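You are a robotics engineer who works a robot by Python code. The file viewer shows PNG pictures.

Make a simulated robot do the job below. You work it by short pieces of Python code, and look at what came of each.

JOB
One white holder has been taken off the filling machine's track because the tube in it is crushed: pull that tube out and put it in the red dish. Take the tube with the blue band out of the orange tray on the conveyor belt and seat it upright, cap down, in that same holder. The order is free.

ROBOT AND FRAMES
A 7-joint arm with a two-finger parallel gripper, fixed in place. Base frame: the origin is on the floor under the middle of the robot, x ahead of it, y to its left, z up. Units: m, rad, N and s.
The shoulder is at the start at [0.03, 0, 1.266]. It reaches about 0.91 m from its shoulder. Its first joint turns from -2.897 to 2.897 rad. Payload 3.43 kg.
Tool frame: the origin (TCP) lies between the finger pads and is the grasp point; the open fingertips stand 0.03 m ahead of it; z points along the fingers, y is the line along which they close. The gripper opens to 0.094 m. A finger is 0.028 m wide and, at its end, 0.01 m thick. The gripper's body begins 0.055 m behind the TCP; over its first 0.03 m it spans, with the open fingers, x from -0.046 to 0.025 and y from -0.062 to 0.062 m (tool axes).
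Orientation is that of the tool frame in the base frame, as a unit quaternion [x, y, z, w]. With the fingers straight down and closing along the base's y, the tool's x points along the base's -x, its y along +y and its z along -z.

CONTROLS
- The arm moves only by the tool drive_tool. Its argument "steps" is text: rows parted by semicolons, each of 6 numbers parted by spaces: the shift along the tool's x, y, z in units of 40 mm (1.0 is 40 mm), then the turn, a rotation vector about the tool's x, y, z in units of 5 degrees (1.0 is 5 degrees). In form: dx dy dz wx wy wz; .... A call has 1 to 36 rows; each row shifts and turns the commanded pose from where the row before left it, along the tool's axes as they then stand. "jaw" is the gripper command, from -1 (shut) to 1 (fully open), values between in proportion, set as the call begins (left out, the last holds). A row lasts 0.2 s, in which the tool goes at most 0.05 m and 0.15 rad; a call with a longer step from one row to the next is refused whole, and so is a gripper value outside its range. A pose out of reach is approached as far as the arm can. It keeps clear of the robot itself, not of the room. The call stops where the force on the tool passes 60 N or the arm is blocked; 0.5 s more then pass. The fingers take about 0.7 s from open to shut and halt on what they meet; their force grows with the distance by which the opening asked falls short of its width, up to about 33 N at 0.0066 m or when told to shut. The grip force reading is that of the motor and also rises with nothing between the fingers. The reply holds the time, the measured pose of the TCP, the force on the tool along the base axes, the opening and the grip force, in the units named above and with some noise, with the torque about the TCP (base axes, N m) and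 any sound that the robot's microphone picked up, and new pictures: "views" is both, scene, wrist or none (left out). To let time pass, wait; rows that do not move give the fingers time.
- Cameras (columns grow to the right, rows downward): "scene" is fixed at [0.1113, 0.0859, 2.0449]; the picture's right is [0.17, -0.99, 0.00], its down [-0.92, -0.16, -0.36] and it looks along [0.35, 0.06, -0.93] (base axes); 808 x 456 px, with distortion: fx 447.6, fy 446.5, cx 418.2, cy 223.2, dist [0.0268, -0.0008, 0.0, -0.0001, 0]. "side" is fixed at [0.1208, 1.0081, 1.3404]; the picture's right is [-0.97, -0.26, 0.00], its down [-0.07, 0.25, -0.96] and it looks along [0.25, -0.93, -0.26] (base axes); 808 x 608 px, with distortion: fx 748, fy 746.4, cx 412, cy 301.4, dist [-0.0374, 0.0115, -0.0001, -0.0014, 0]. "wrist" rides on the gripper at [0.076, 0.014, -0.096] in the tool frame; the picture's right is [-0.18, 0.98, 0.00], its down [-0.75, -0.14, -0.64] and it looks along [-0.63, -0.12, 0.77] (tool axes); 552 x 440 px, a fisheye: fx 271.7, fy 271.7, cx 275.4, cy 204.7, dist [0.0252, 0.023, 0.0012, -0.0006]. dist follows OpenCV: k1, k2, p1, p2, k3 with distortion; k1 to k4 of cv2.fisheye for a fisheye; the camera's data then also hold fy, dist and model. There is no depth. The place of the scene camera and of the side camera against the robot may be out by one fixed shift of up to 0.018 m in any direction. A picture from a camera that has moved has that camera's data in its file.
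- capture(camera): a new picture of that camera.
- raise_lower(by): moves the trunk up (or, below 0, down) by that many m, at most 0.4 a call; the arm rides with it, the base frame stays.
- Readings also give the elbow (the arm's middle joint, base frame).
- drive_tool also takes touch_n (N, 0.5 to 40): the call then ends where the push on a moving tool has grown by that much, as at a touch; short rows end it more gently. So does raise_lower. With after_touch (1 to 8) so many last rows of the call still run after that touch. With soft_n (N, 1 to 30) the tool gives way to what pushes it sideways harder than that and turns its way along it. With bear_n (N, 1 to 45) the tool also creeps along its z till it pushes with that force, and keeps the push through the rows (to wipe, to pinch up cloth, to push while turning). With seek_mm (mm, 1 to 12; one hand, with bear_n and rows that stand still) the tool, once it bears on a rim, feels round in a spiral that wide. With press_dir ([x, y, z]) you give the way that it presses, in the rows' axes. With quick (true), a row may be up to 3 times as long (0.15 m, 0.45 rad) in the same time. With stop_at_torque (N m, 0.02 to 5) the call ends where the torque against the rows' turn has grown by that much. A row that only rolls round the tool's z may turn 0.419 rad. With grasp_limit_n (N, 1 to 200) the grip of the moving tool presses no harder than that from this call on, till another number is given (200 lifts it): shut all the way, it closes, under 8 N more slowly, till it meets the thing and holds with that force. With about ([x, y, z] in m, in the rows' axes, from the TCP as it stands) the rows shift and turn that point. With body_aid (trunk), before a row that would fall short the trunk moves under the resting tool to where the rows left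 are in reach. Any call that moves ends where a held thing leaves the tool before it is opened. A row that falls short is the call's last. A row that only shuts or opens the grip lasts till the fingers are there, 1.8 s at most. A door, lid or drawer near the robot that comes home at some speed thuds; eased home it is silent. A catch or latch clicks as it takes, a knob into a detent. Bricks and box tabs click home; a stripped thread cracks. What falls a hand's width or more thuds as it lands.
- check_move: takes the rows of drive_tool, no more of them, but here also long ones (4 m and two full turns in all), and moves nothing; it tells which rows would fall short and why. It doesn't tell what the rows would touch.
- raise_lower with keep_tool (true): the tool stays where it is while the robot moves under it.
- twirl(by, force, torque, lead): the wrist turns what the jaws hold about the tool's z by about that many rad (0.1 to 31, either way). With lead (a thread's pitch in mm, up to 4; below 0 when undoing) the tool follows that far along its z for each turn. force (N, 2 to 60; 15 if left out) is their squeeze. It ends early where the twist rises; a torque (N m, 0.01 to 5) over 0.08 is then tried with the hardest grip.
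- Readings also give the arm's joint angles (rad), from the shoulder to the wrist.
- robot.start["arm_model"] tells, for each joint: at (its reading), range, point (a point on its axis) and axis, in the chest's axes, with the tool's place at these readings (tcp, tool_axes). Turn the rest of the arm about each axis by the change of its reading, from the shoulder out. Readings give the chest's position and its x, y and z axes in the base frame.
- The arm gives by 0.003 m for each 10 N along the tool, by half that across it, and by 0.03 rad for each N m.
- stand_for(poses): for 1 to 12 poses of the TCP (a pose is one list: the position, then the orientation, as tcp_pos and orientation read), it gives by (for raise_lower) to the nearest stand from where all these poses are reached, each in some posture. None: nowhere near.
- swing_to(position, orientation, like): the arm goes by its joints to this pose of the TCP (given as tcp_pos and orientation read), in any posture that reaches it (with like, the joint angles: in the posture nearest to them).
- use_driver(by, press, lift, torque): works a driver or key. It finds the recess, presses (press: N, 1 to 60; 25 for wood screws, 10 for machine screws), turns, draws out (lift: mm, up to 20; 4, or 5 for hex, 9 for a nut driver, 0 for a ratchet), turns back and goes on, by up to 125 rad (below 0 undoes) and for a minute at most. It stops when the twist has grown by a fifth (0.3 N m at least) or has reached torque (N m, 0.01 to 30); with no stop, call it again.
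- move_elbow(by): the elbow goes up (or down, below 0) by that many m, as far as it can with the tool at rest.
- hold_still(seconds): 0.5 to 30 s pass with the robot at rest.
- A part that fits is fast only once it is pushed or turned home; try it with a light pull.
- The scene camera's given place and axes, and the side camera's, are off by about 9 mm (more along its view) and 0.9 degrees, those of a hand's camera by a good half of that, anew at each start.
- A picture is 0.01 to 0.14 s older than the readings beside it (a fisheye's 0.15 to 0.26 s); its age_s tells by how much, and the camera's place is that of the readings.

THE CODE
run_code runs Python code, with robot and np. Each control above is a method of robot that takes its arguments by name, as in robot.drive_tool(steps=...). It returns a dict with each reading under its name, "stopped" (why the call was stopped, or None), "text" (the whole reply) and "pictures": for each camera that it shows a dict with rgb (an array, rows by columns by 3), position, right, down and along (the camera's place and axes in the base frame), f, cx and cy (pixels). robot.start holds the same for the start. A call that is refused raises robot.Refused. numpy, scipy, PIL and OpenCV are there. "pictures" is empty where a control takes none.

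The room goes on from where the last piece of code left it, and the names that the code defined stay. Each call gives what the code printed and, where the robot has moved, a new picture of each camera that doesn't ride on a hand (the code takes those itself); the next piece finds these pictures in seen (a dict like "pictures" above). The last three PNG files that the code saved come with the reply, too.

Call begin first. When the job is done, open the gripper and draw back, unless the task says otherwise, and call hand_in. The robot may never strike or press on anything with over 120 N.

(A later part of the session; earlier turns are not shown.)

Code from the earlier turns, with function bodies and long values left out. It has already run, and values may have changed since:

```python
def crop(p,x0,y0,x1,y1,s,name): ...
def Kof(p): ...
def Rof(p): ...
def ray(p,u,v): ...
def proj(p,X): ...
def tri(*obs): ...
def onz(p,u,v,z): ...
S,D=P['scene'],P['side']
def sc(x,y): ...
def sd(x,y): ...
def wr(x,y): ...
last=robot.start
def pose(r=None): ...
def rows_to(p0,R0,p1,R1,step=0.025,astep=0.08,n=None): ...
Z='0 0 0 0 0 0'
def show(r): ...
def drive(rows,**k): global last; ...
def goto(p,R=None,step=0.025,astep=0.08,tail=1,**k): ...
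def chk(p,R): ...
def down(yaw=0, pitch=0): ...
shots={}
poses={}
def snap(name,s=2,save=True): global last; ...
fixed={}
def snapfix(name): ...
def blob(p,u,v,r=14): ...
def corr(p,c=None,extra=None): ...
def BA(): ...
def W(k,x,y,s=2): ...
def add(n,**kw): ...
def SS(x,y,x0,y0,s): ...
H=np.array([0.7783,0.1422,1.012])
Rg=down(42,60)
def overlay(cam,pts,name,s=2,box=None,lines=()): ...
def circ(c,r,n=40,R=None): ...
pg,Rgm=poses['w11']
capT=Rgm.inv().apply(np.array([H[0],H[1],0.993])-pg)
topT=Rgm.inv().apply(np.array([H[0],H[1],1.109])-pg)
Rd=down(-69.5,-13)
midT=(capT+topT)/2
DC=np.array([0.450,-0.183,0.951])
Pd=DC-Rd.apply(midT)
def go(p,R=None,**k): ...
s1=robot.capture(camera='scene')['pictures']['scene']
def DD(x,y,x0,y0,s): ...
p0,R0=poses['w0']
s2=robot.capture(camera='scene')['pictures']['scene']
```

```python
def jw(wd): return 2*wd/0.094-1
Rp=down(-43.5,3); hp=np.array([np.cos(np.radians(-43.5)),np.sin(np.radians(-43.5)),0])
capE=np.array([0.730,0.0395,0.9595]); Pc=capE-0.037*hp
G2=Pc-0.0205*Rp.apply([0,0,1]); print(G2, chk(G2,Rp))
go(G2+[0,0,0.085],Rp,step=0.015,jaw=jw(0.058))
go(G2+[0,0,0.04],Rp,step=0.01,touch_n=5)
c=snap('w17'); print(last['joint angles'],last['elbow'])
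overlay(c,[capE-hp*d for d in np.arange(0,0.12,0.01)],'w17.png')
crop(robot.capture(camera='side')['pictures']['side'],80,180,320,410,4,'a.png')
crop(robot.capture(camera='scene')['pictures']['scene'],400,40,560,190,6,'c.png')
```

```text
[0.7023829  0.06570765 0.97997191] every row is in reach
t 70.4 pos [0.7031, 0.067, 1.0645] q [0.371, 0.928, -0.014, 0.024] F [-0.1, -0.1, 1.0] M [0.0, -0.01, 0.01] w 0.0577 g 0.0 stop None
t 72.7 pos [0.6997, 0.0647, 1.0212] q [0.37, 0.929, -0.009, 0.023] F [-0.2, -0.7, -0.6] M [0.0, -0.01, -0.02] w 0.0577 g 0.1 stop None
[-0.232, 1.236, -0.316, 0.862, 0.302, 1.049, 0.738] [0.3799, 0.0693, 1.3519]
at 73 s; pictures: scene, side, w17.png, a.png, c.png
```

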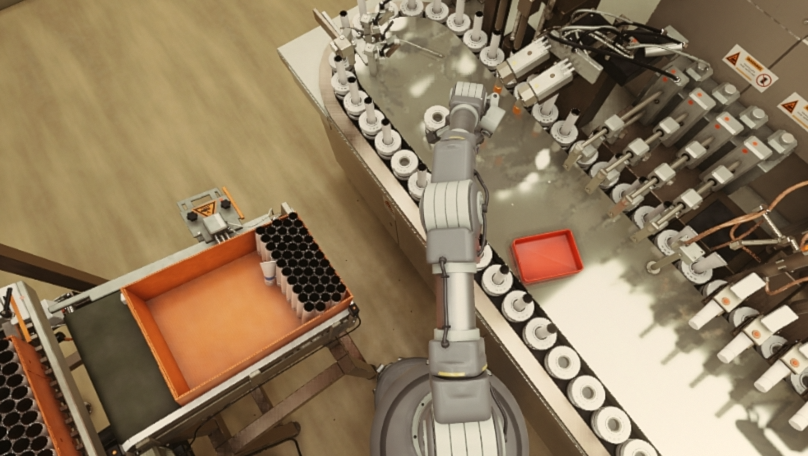

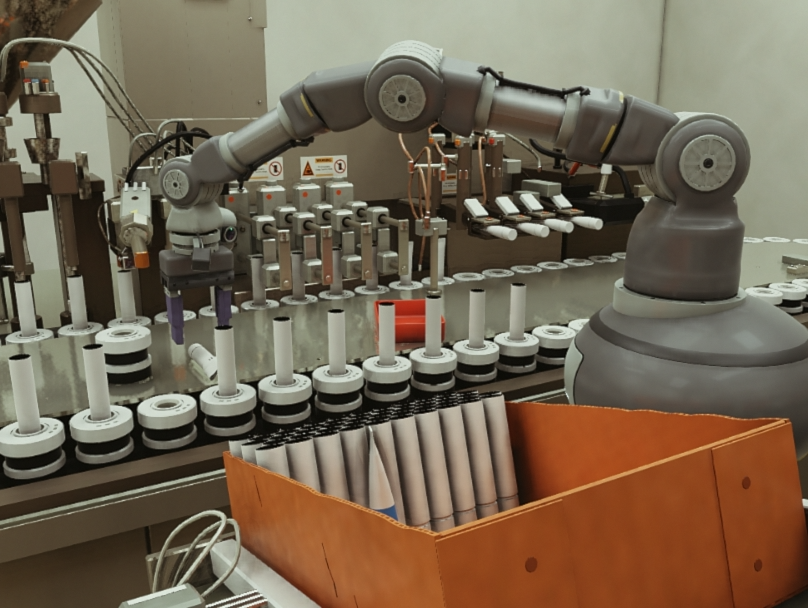

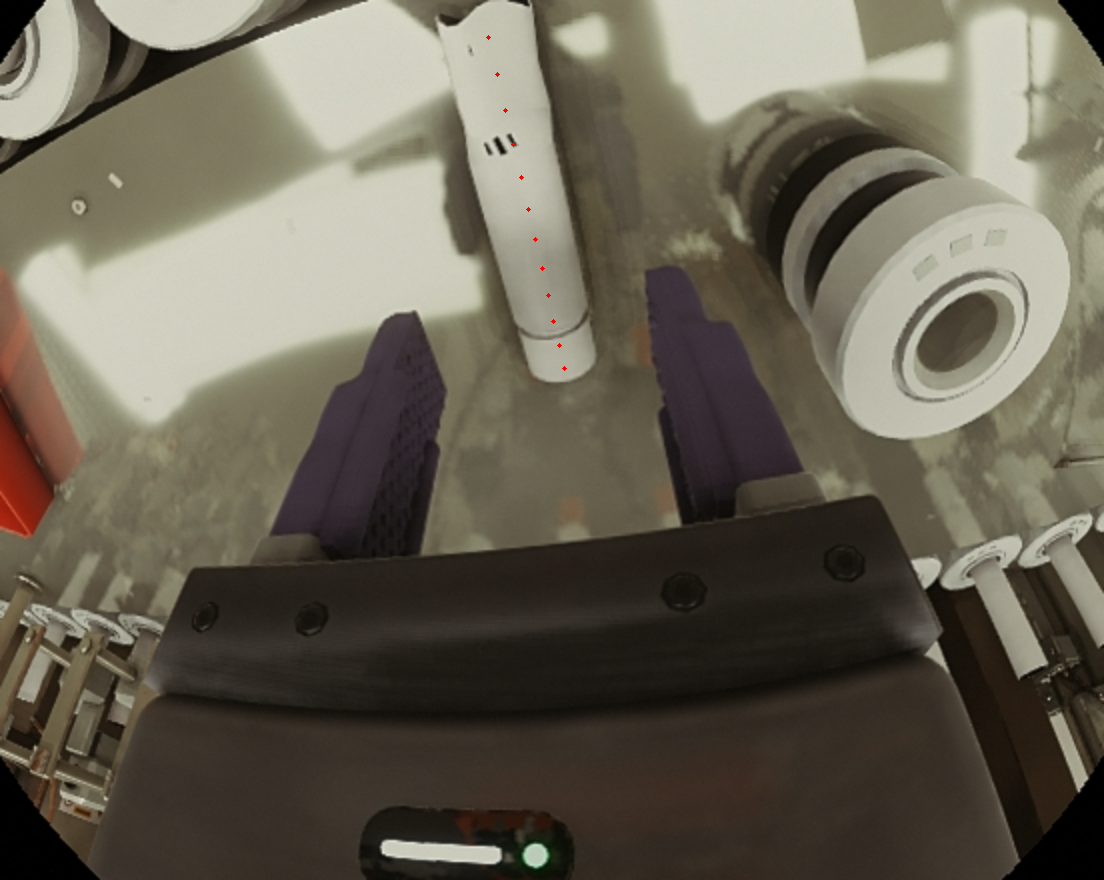

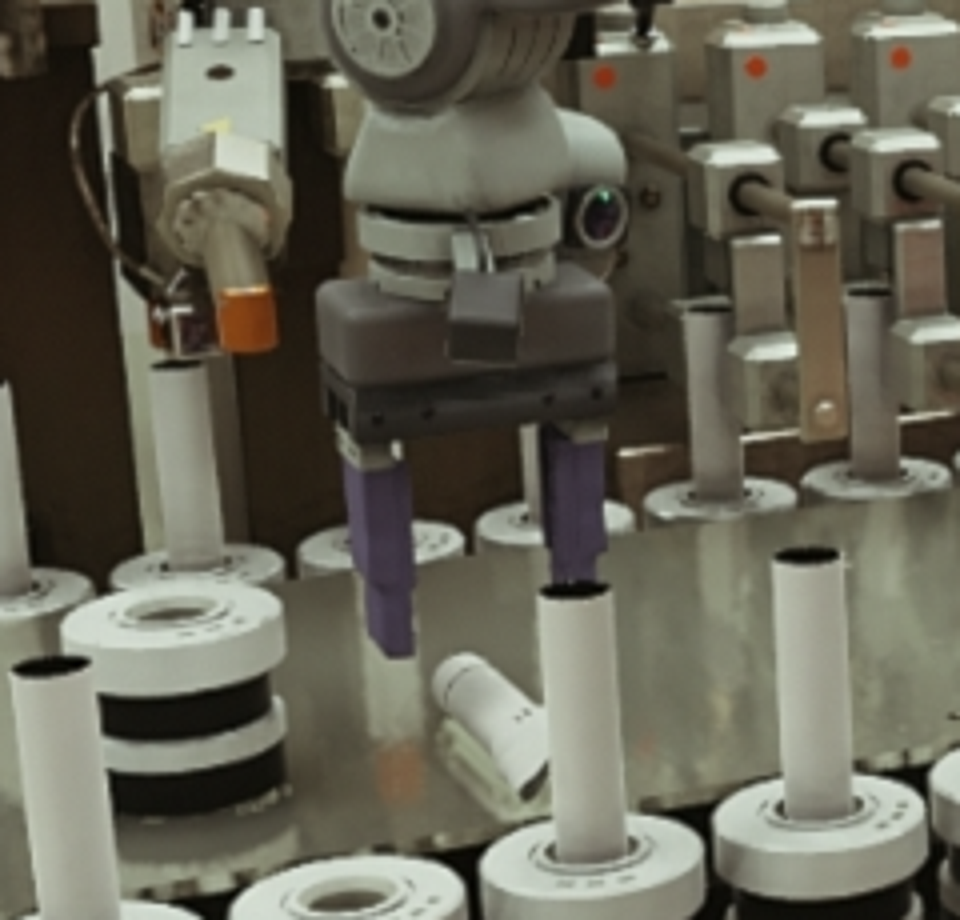

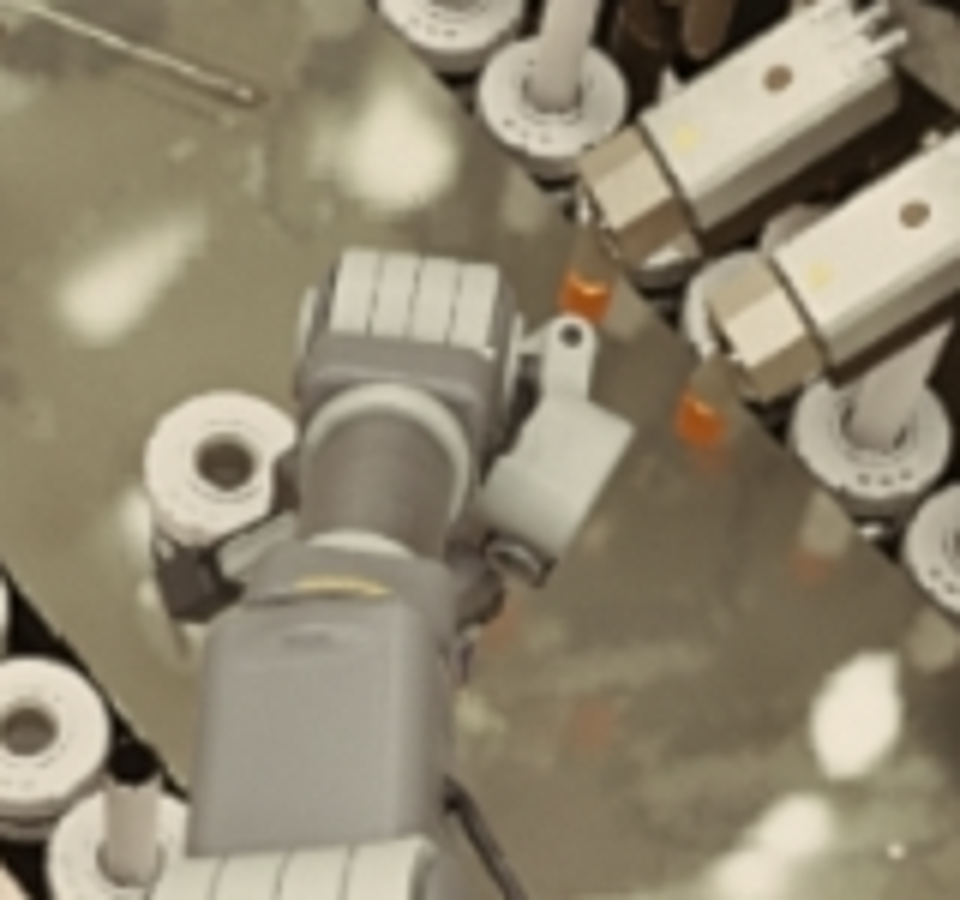

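```python
r=goto(G2+[0,0,0.001],Rp,step=0.005,touch_n=4,tail=3); print(r['text'])
if r['stopped']:
    p,R=pose(); goto(p+[0,0,0.002],R)
drive([Z]*3,jaw=-1,grasp_limit_n=25)
c=snap('w18'); show(last)
p,R=pose(); pg2,Rg2=p,R
go(p+[0,0,0.02],R,step=0.004,tail=3)
c=snap('w19'); show(last)
```

```text
t 75.7 pos [0.7046, 0.0662, 0.98] q [0.371, 0.928, -0.008, 0.026] F [-1.0, -0.9, 2.1] M [-0.03, 0.08, 0.07] w 0.0577 g 0.0 stop None
t: 75.7
tcp_pos: [0.7046, 0.0662, 0.98]
orientation: [0.371, 0.928, -0.008, 0.026]
contact_force: [-1.0, -0.9, 2.1]
mean force: [0.13, 0.07, 1.8]
moment: [-0.03, 0.08, 0.07]
width: 0.0577
grip_force: 0.0
joint angles: [-0.223, 1.321, -0.307, 0.801, 0.305, 1.016, 0.749]
elbow: [0.3836, 0.0691, 1.3192]
joints allow a turn about the tool's z of: [2.443, -4.189]
trunk travel left (down, up): [-0.275, 0.315]
chest position: [-0.0012, 0.0009, 1.2653]
chest axes: [[1.0, 0.0, -0.0001], [0.0, 1.0, 0.0], [0.0001, 0.0, 1.0]]
t 78.2 pos [0.7051, 0.0667, 0.9799] q [0.37, 0.929, -0.009, 0.024] F [-1.1, -0.4, 2.1] M [0.03, 0.05, -0.01] w 0.0221 g 22.3 stop None
t 78.7 pos [0.7051, 0.0667, 0.9799] q [0.37, 0.929, -0.009, 0.024] F [-0.8, -0.2, 3.1] M [0.04, 0.04, 0.04] w 0.0221 g 22.4 stop None
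t 80.6 pos [0.7039, 0.0658, 1.0011] q [0.369, 0.929, -0.01, 0.025] F [-0.1, 1.1, -0.6] M [0.02, 0.04, -0.01] w 0.0221 g 22.6 stop None
t 81.1 pos [0.7039, 0.0658, 1.001] q [0.369, 0.929, -0.01, 0.025] F [0.3, 0.9, -0.3] M [0.01, -0.02, -0.01] w 0.0221 g 22.2 stop None
at 81 s; pictures: scene, side, w18.png, w19.png
```

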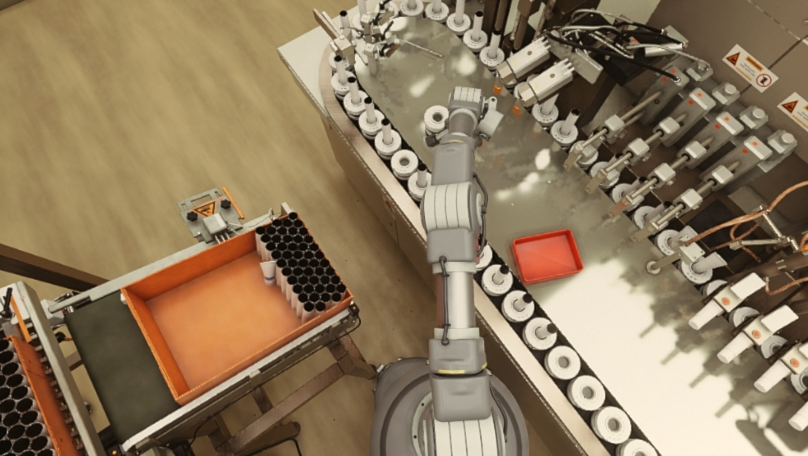

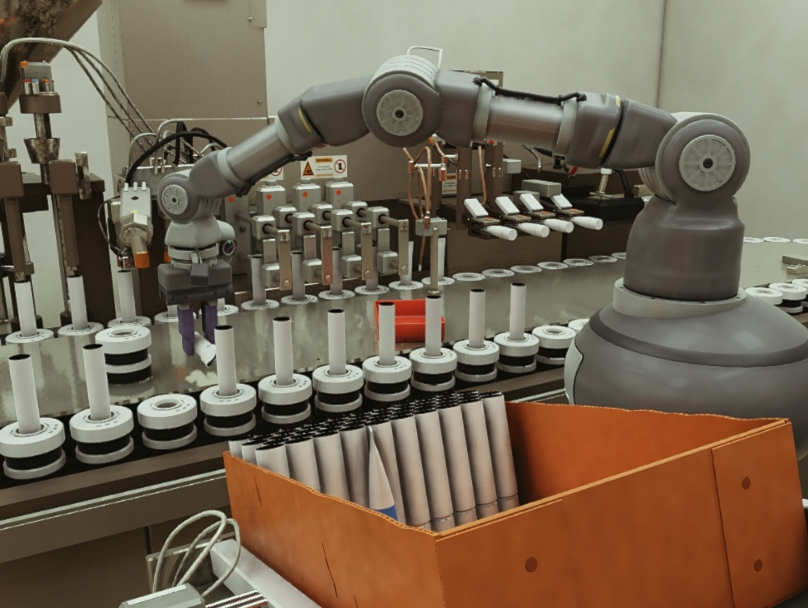

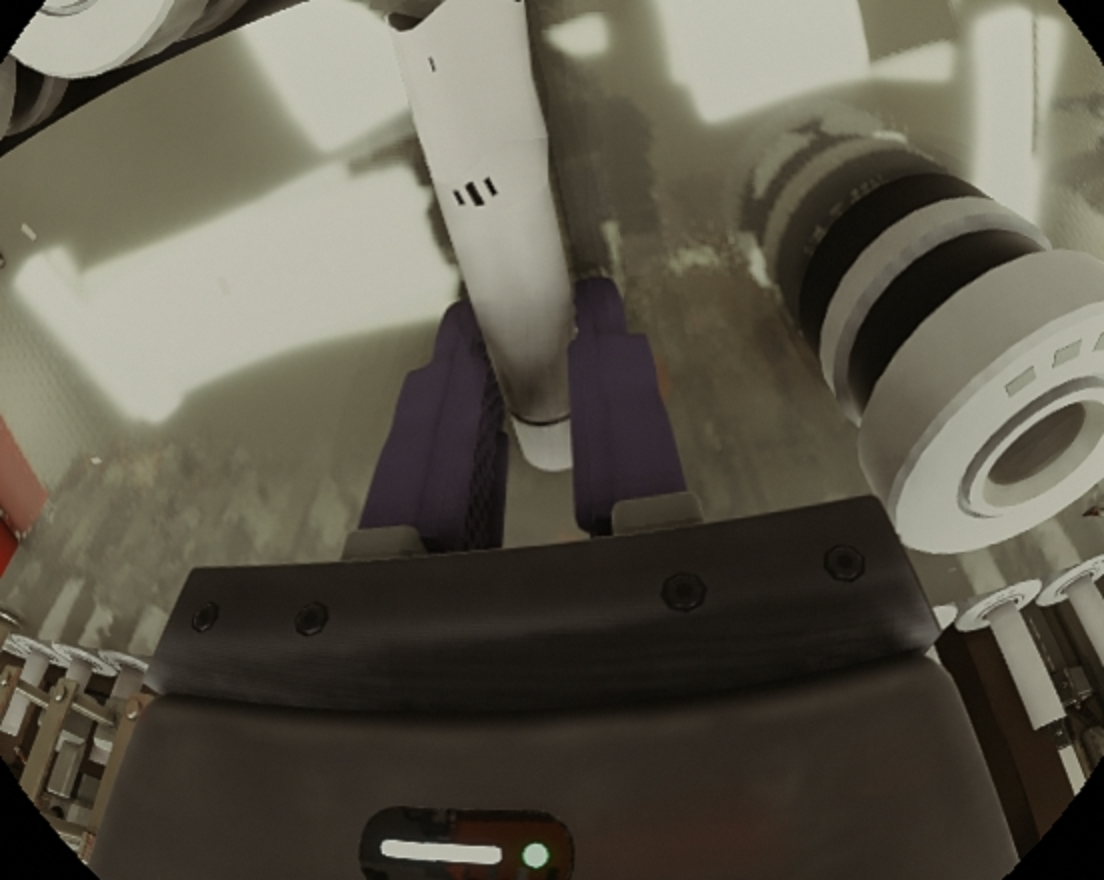

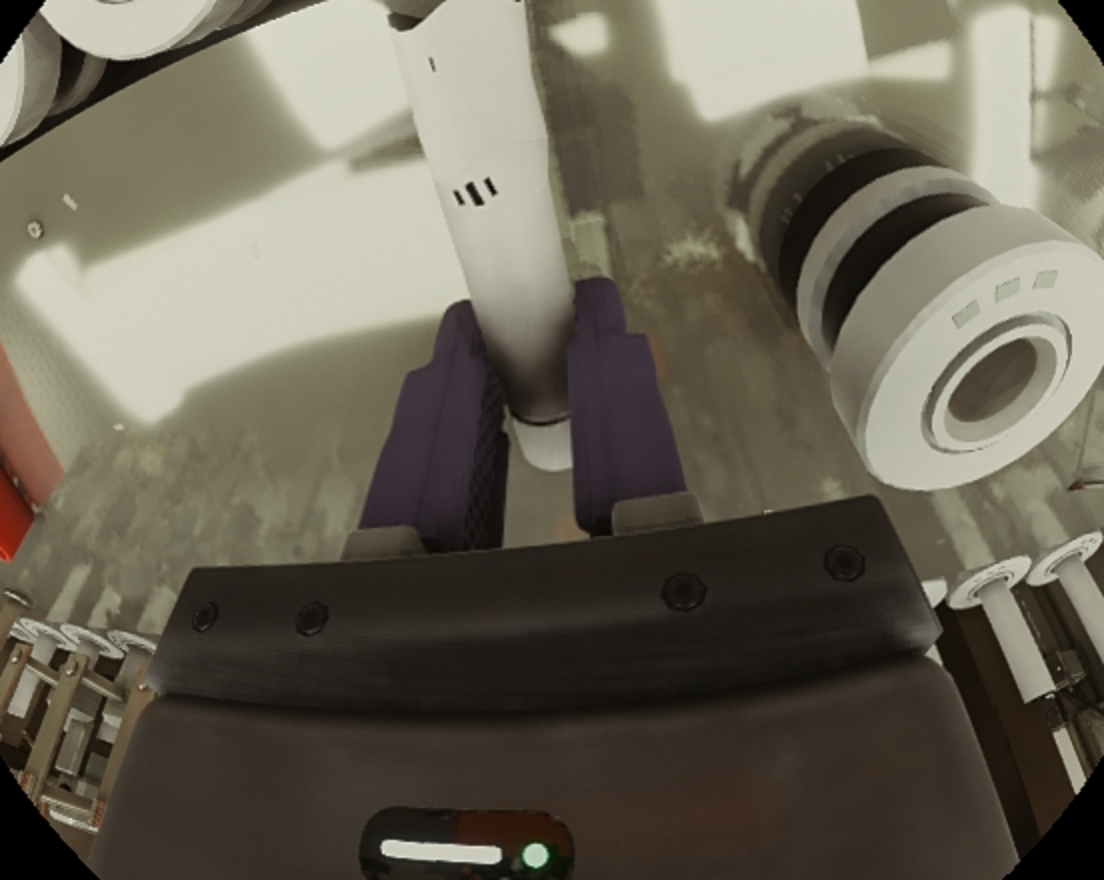

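```python
hD=np.array([np.cos(np.radians(-69.5)),np.sin(np.radians(-69.5)),0])
Rd=down(-69.5,3); Pd=np.array([0.450,-0.183,0.984])+0.0215*hD
go([0.69,0.055,1.04],Rp,step=0.008)
print(chk(Pd+[0,0,0.056],Rd))
go(Pd+[0,0,0.056],Rd,step=0.012)
c=snap('w20'); print(last['joint angles'],last['elbow'])
crop(robot.capture(camera='side')['pictures']['side'],300,160,540,390,4,'a.png')
```

```text
t 82.7 pos [0.6903, 0.0554, 1.0382] q [0.374, 0.927, -0.01, 0.025] F [1.1, 0.8, 0.3] M [-0.03, 0.02, 0.02] w 0.0221 g 22.7 stop None
every row is in reach
t 89.0 pos [0.4555, -0.2063, 1.0393] q [0.569, 0.822, -0.015, 0.022] F [0.1, 0.1, -0.4] M [0.01, 0.05, 0.01] w 0.0221 g 22.2 stop None
[0.145, 0.742, -0.37, 1.913, 0.428, 0.522, 0.419] [0.2962, -0.0525, 1.5084]
at 90 s; pictures: scene, side, w20.png, a.png
```

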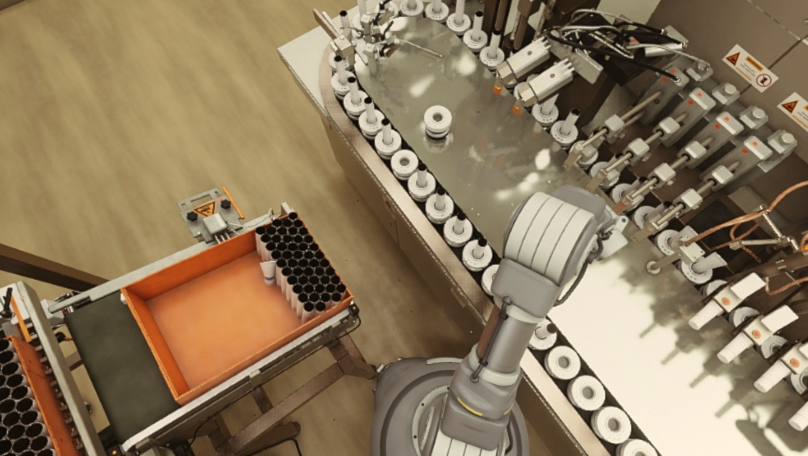

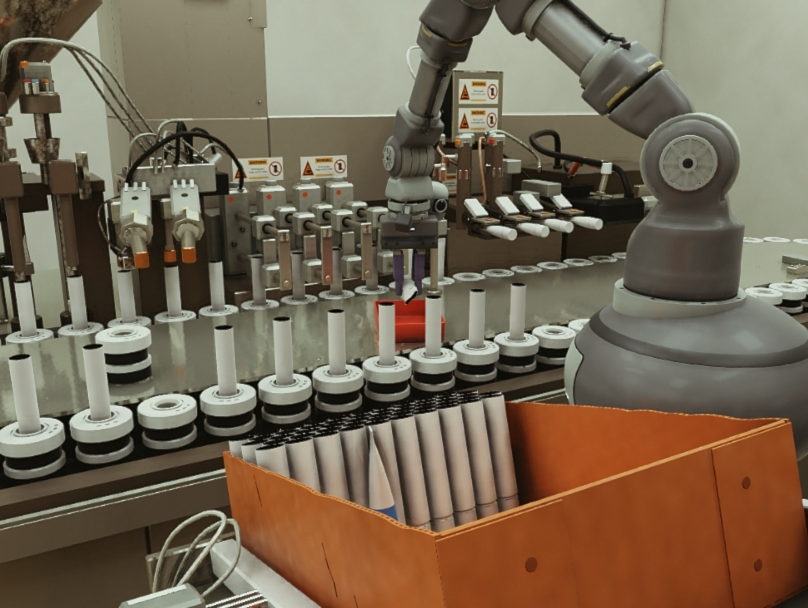

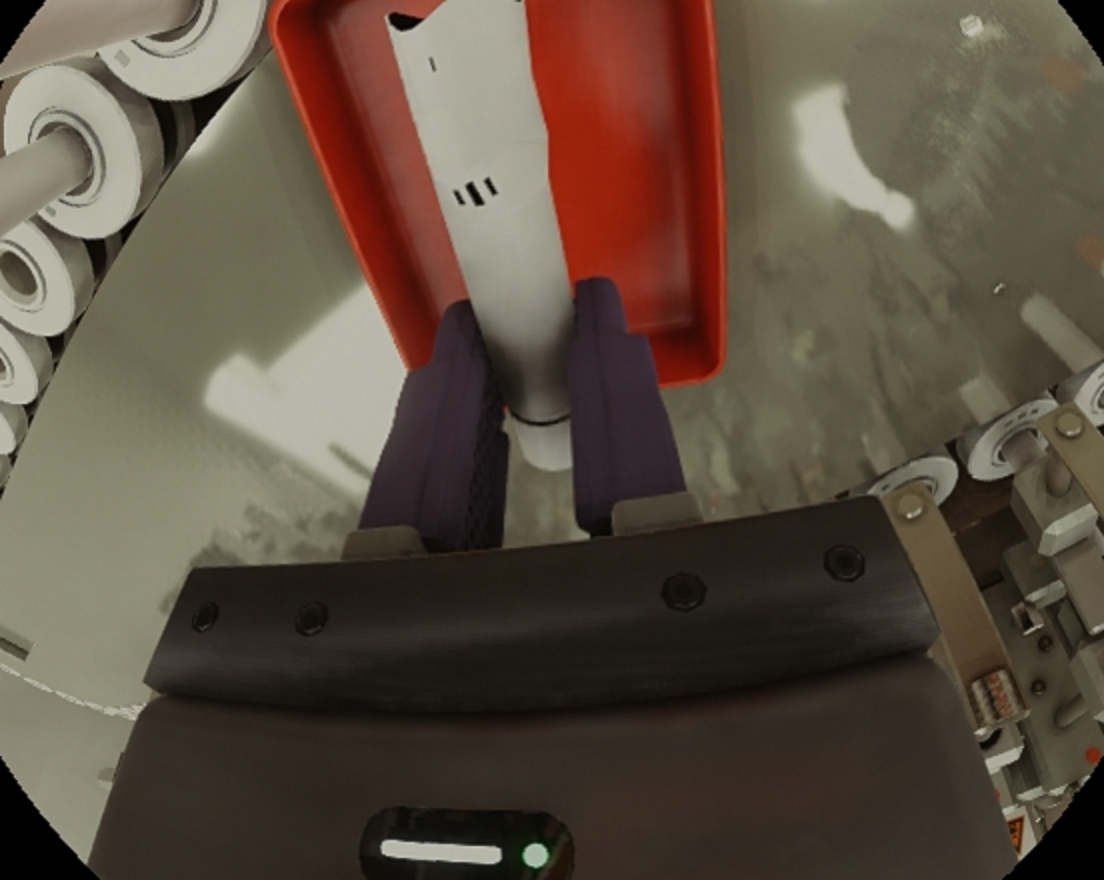

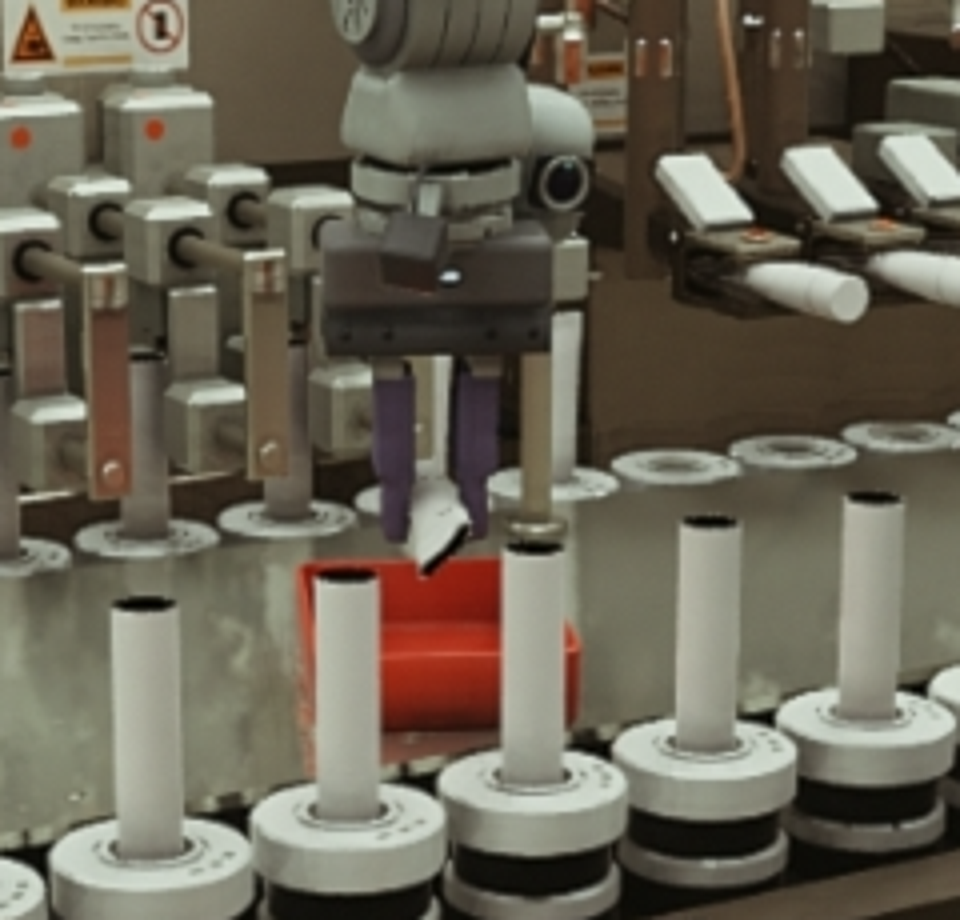

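```python
cs=[onz(*W('w14',*q),0.981) for q in [(636,102),(671,367),(434,139)]]; print(cs,(cs[1]+cs[2])/2, onz(*W('w20',718,378),0.981),onz(*W('w20',272,20),0.981))
p,R=pose()
print('tube ends',p+R.apply(Rg2.inv().apply(capE-pg2)),p+R.apply(Rg2.inv().apply(capE-0.117*hp-pg2)))
Pd2=Pd+0.001*hD
go(Pd2+[0,0,0.012],Rd,step=0.005,touch_n=3)
snap('w21')
r=goto(Pd2+[0,0,-0.002],Rd,step=0.002,touch_n=2.5,tail=3); print(r['text'])
```

```text
[array([ 0.4738, -0.0969,  0.981 ]), array([ 0.5257, -0.2336,  0.981 ]), array([ 0.3766, -0.1329,  0.981 ])] [ 0.45115 -0.18325  0.981  ] [ 0.5288 -0.2359  0.981 ] [ 0.3755 -0.1372  0.981 ]
tube ends [ 0.46598802 -0.24169685  1.01877576] [ 0.42492103 -0.13214117  1.01854036]
t 92.0 pos [0.4591, -0.2021, 0.996] q [0.568, 0.823, -0.017, 0.022] F [-1.1, 0.4, -0.3] M [-0.01, -0.02, 0.0] w 0.0221 g 22.5 stop None
t 94.8 pos [0.4579, -0.2048, 0.9838] q [0.573, 0.819, -0.011, 0.021] F [-0.5, -0.2, 0.9] M [0.0, 0.02, -0.01] w 0.0221 g 22.2 stop stopped in row 9: the force on the tool changed by as much as was asked; the commanded pose now lies on the row's line, as far along as the tool got
t: 94.8
tcp_pos: [0.4579, -0.2048, 0.9838]
orientation: [0.573, 0.819, -0.011, 0.021]
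contact_force: [-0.5, -0.2, 0.9]
moment: [0.0, 0.02, -0.01]
width: 0.0221
grip_force: 22.2
joint angles: [0.202, 0.86, -0.293, 1.883, 0.478, 0.424, 0.387]
elbow: [0.3209, -0.0722, 1.4736]
joints allow a turn about the tool's z of: [3.142, -4.712]
trunk travel left (down, up): [-0.274, 0.316]
chest position: [-0.0007, 0.0006, 1.2642]
chest axes: [[1.0, 0.0, -0.0002], [0.0, 1.0, 0.0001], [0.0002, -0.0001, 1.0]]
stopped in row 9: the force on the tool changed by as much as was asked; the commanded pose now lies on the row's line, as far along as the tool got
at 95 s; pictures: scene, side, w21.png
```

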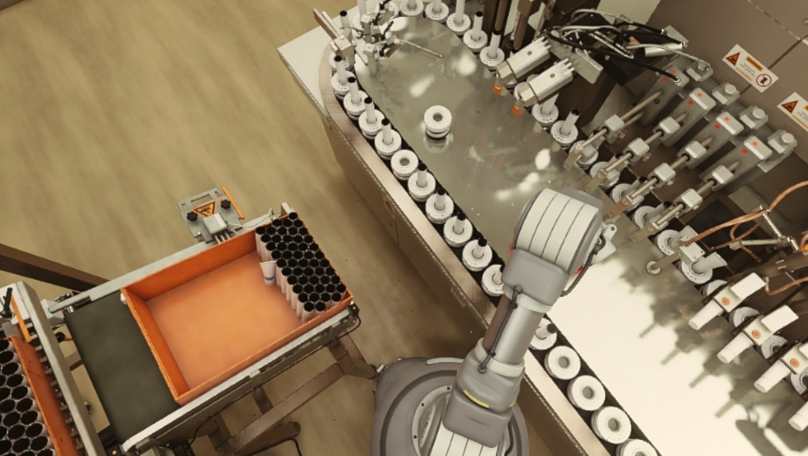

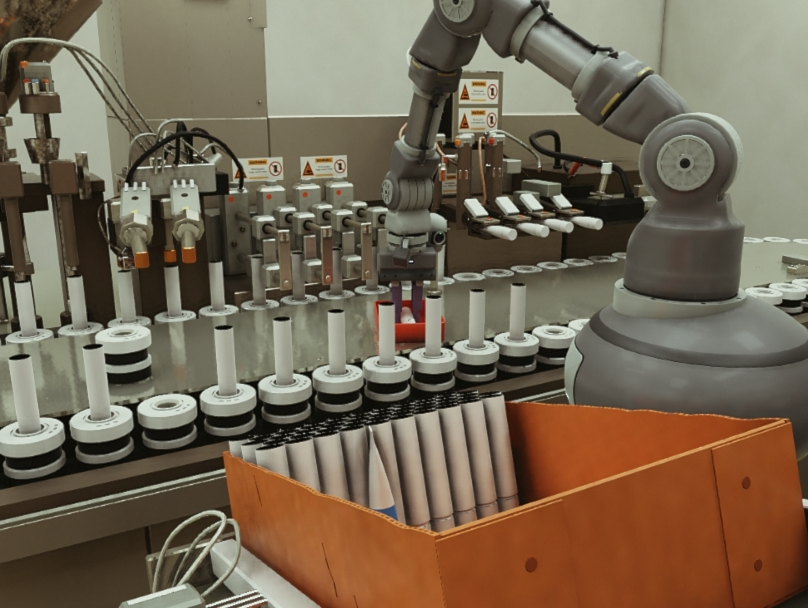

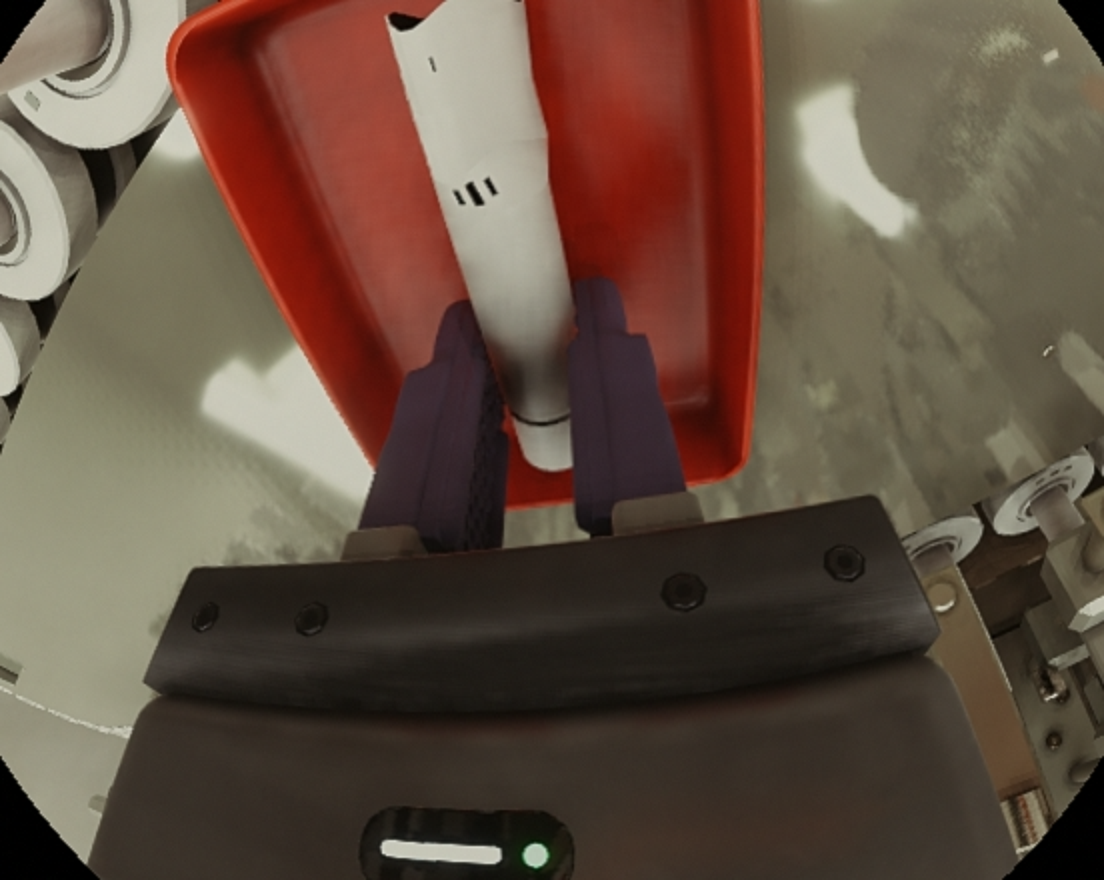

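```python
p,R=pose()
go(p+[0,0,0.001],R)
drive([Z]*4,jaw=jw(0.048))
go(p+[0,0,0.06],R,step=0.008)
go([0.46,-0.16,1.17],R,step=0.02)
snap('w22')
```

```text
t 95.6 pos [0.4578, -0.2043, 0.9857] q [0.573, 0.819, -0.011, 0.022] F [-0.1, -0.5, -0.7] M [0.0, 0.01, 0.01] w 0.0221 g 22.9 stop None
t 96.9 pos [0.4581, -0.2043, 0.9854] q [0.573, 0.819, -0.011, 0.021] F [0.4, 0.4, -0.6] M [0.0, 0.01, -0.01] w 0.0485 g 0.0 stop None
t 99.0 pos [0.4597, -0.2035, 1.0444] q [0.573, 0.819, -0.011, 0.022] F [0.4, 0.0, -0.5] M [0.0, -0.01, 0.0] w 0.0485 g 0.0 stop None
t 101.0 pos [0.4582, -0.1608, 1.1688] q [0.573, 0.819, -0.012, 0.022] F [1.3, 0.9, 0.3] M [-0.02, 0.03, -0.02] w 0.0485 g 0.0 stop None
at 101 s; pictures: scene, side, w22.png
```

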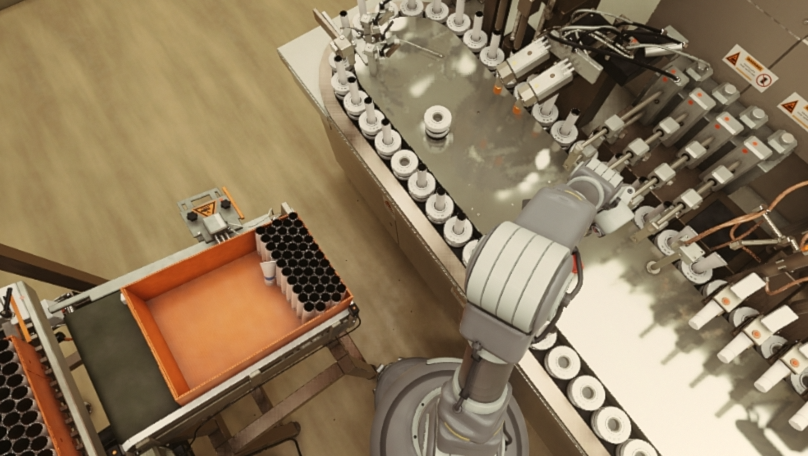

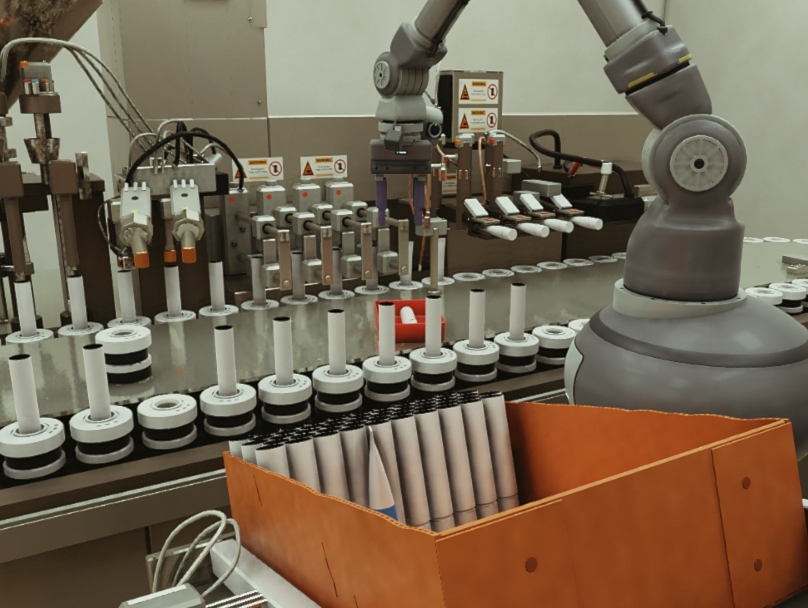

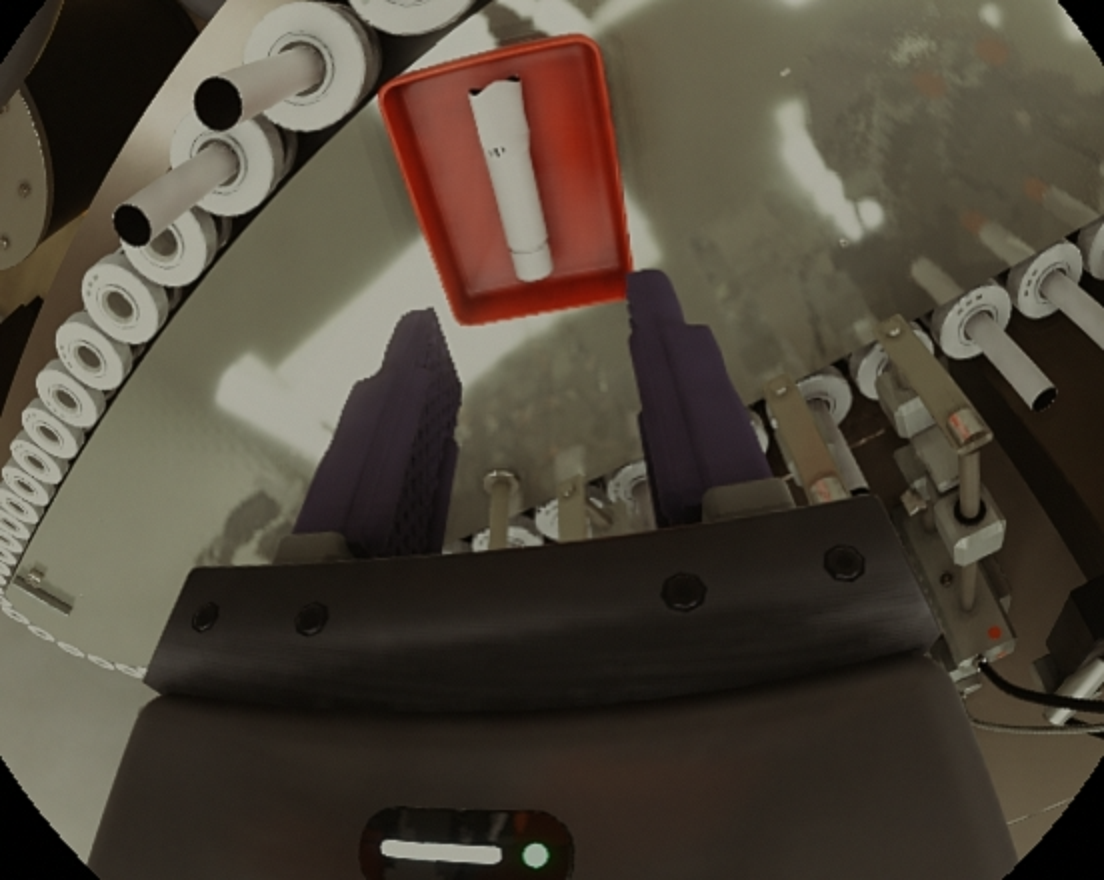

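```python
go([0.44,0.18,1.23],down(-45,0),jaw=1)
for nm,p,R in [('b1',[0.29,0.49,1.20],down(-45,0)),('b2',[0.27,0.47,1.18],down(0,5)),('b3',[0.30,0.52,1.18],down(-80,5))]:
    t=chk(p,R);print(t)
    if 'every' in t:
        go(p,R); snap(nm); print(last['joint angles'],last['elbow'])
```

```text
t 104.8 pos [0.4415, 0.179, 1.2301] q [0.384, 0.923, -0.001, 0.002] F [-0.7, -1.0, -0.3] M [0.0, -0.03, 0.01] w 0.0938 g 0.1 stop None
every row is in reach
t 108.2 pos [0.2907, 0.4902, 1.2002] q [0.384, 0.923, 0.001, 0.0] F [0.4, 0.1, 0.2] M [0.0, 0.0, -0.01] w 0.0938 g 0.0 stop None
[-1.19, 0.63, -0.162, 1.457, 0.11, 1.061, 1.794] [0.1262, 0.2239, 1.5375]
every row is in reach
t 111.3 pos [0.2715, 0.4689, 1.183] q [-0.004, 0.999, 0.0, 0.041] F [-0.5, 0.2, -0.3] M [-0.01, -0.01, -0.02] w 0.0938 g 0.0 stop None
[-1.138, 0.562, -0.016, 1.632, -0.084, 0.916, 1.171] [0.1257, 0.2045, 1.5499]
every row is in reach
t 115.9 pos [0.2974, 0.5215, 1.1788] q [0.643, 0.765, -0.031, 0.034] F [0.6, -0.2, -1.6] M [-0.01, 0.01, -0.01] w 0.0938 g 0.1 stop None
[-1.29, 0.799, -0.311, 1.246, 0.178, 1.197, 2.388] [0.1224, 0.2696, 1.4908]
at 116 s; pictures: scene, side, b1.png, b2.png, b3.png
```

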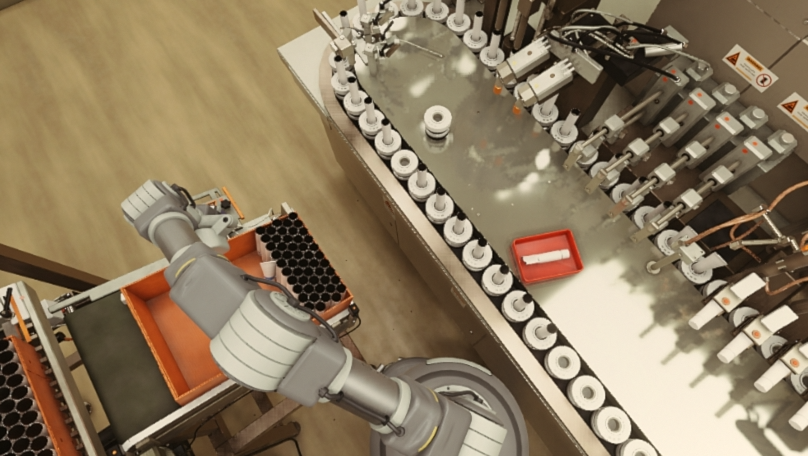

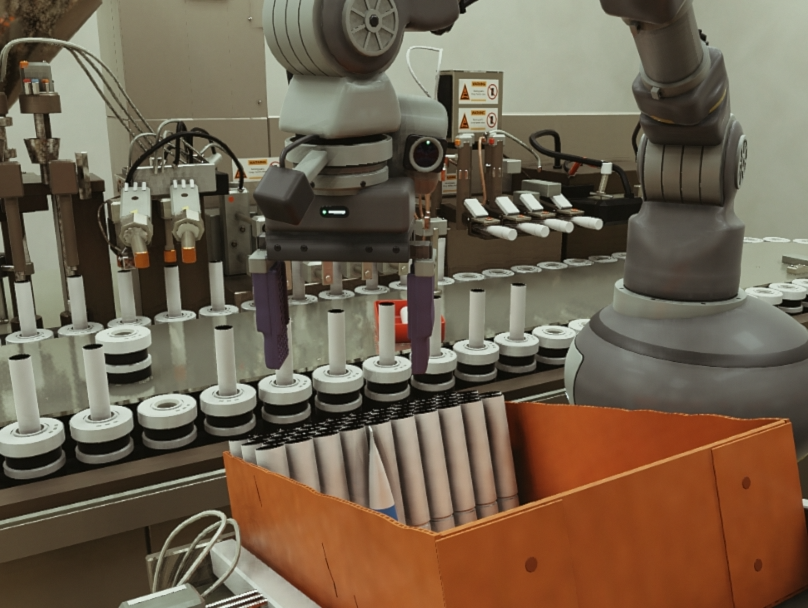

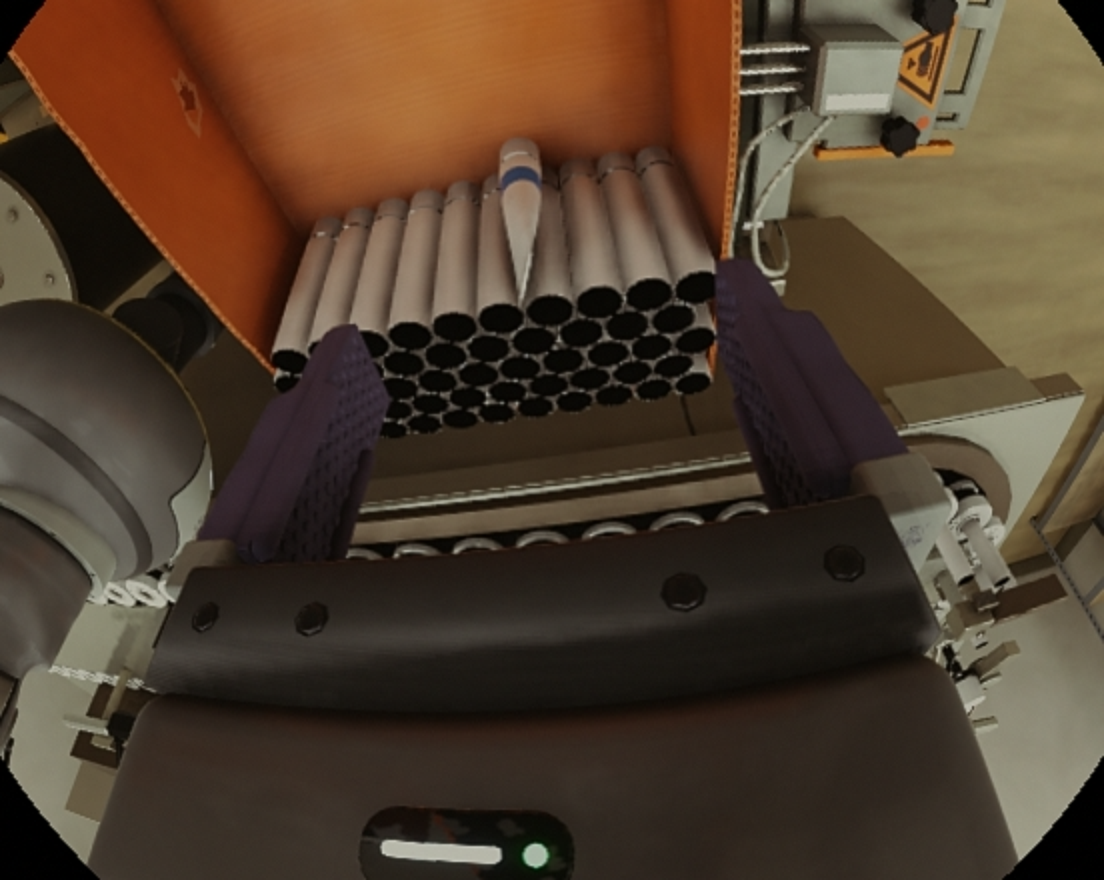

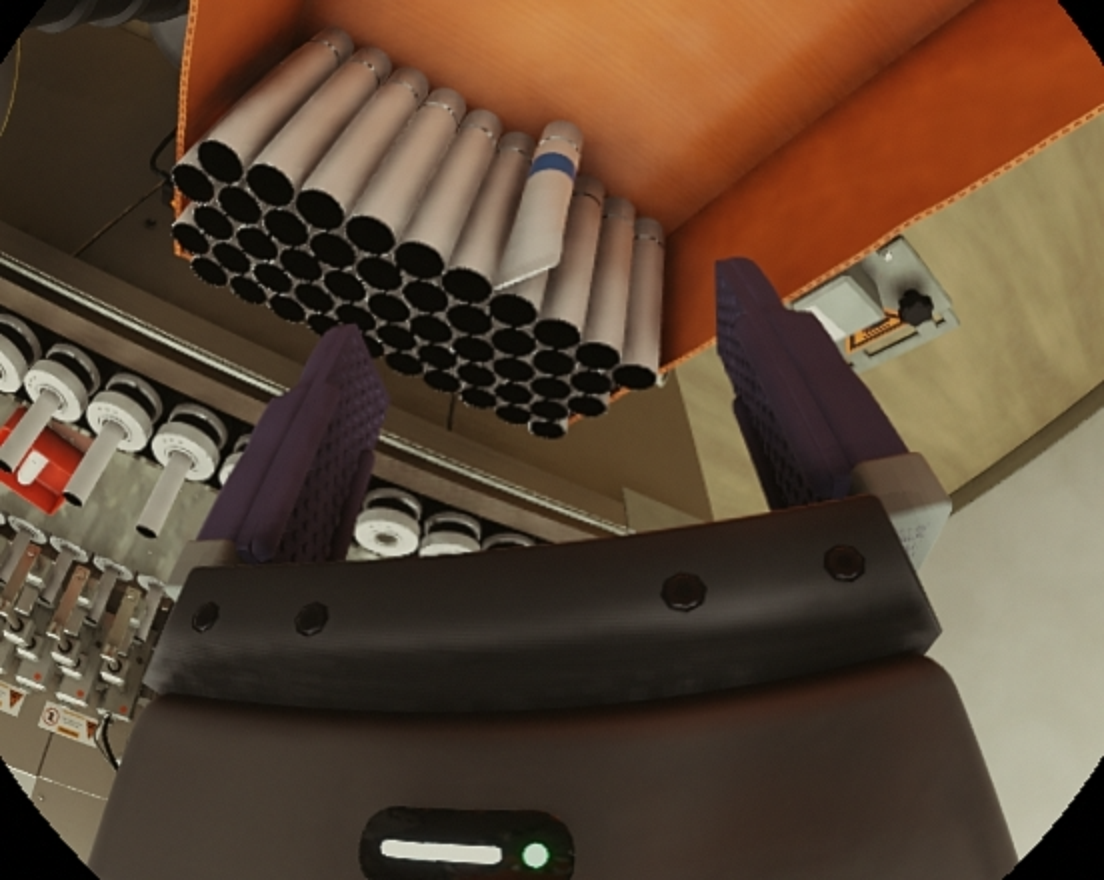

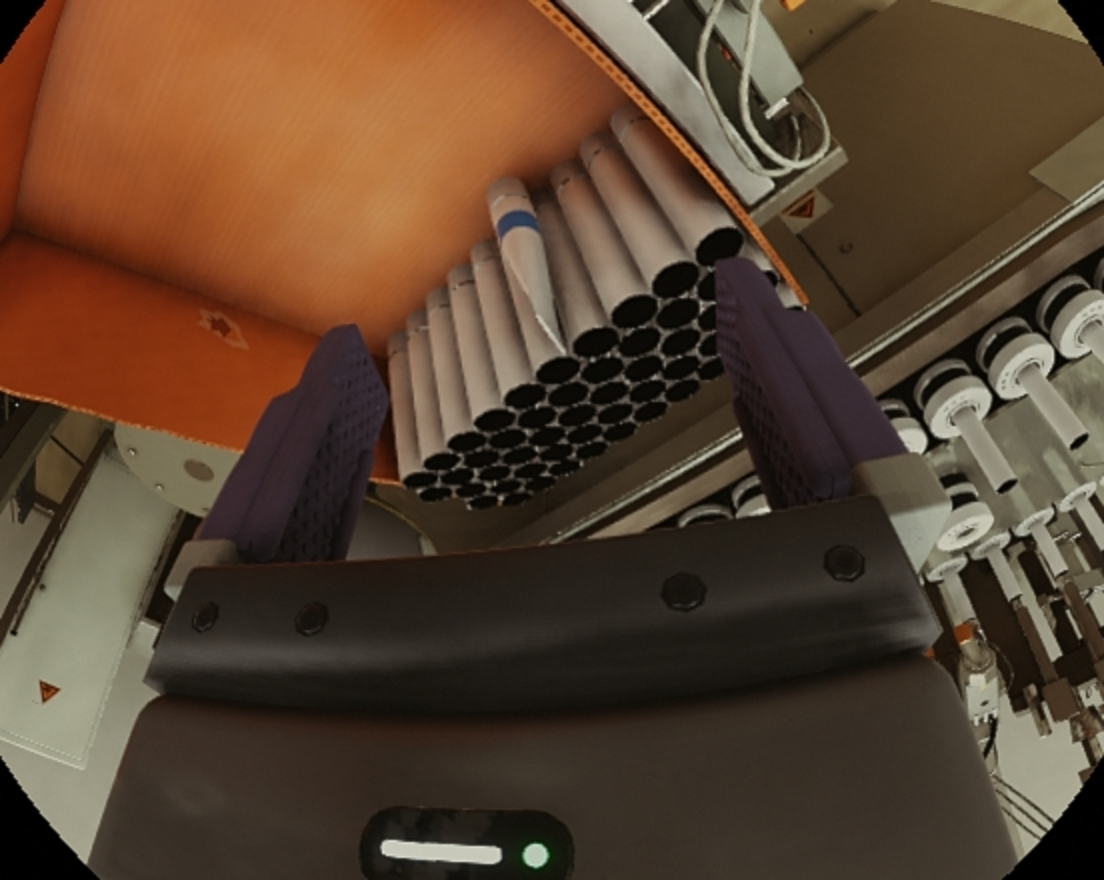

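```python
crop(shots['b1'],220,55,310,175,8,'a.png')
crop(shots['b2'],220,50,310,170,8,'b.png')
crop(shots['b3'],225,80,315,200,8,'c.png')
```

```text
at 116 s; pictures: a.png, b.png, c.png
```

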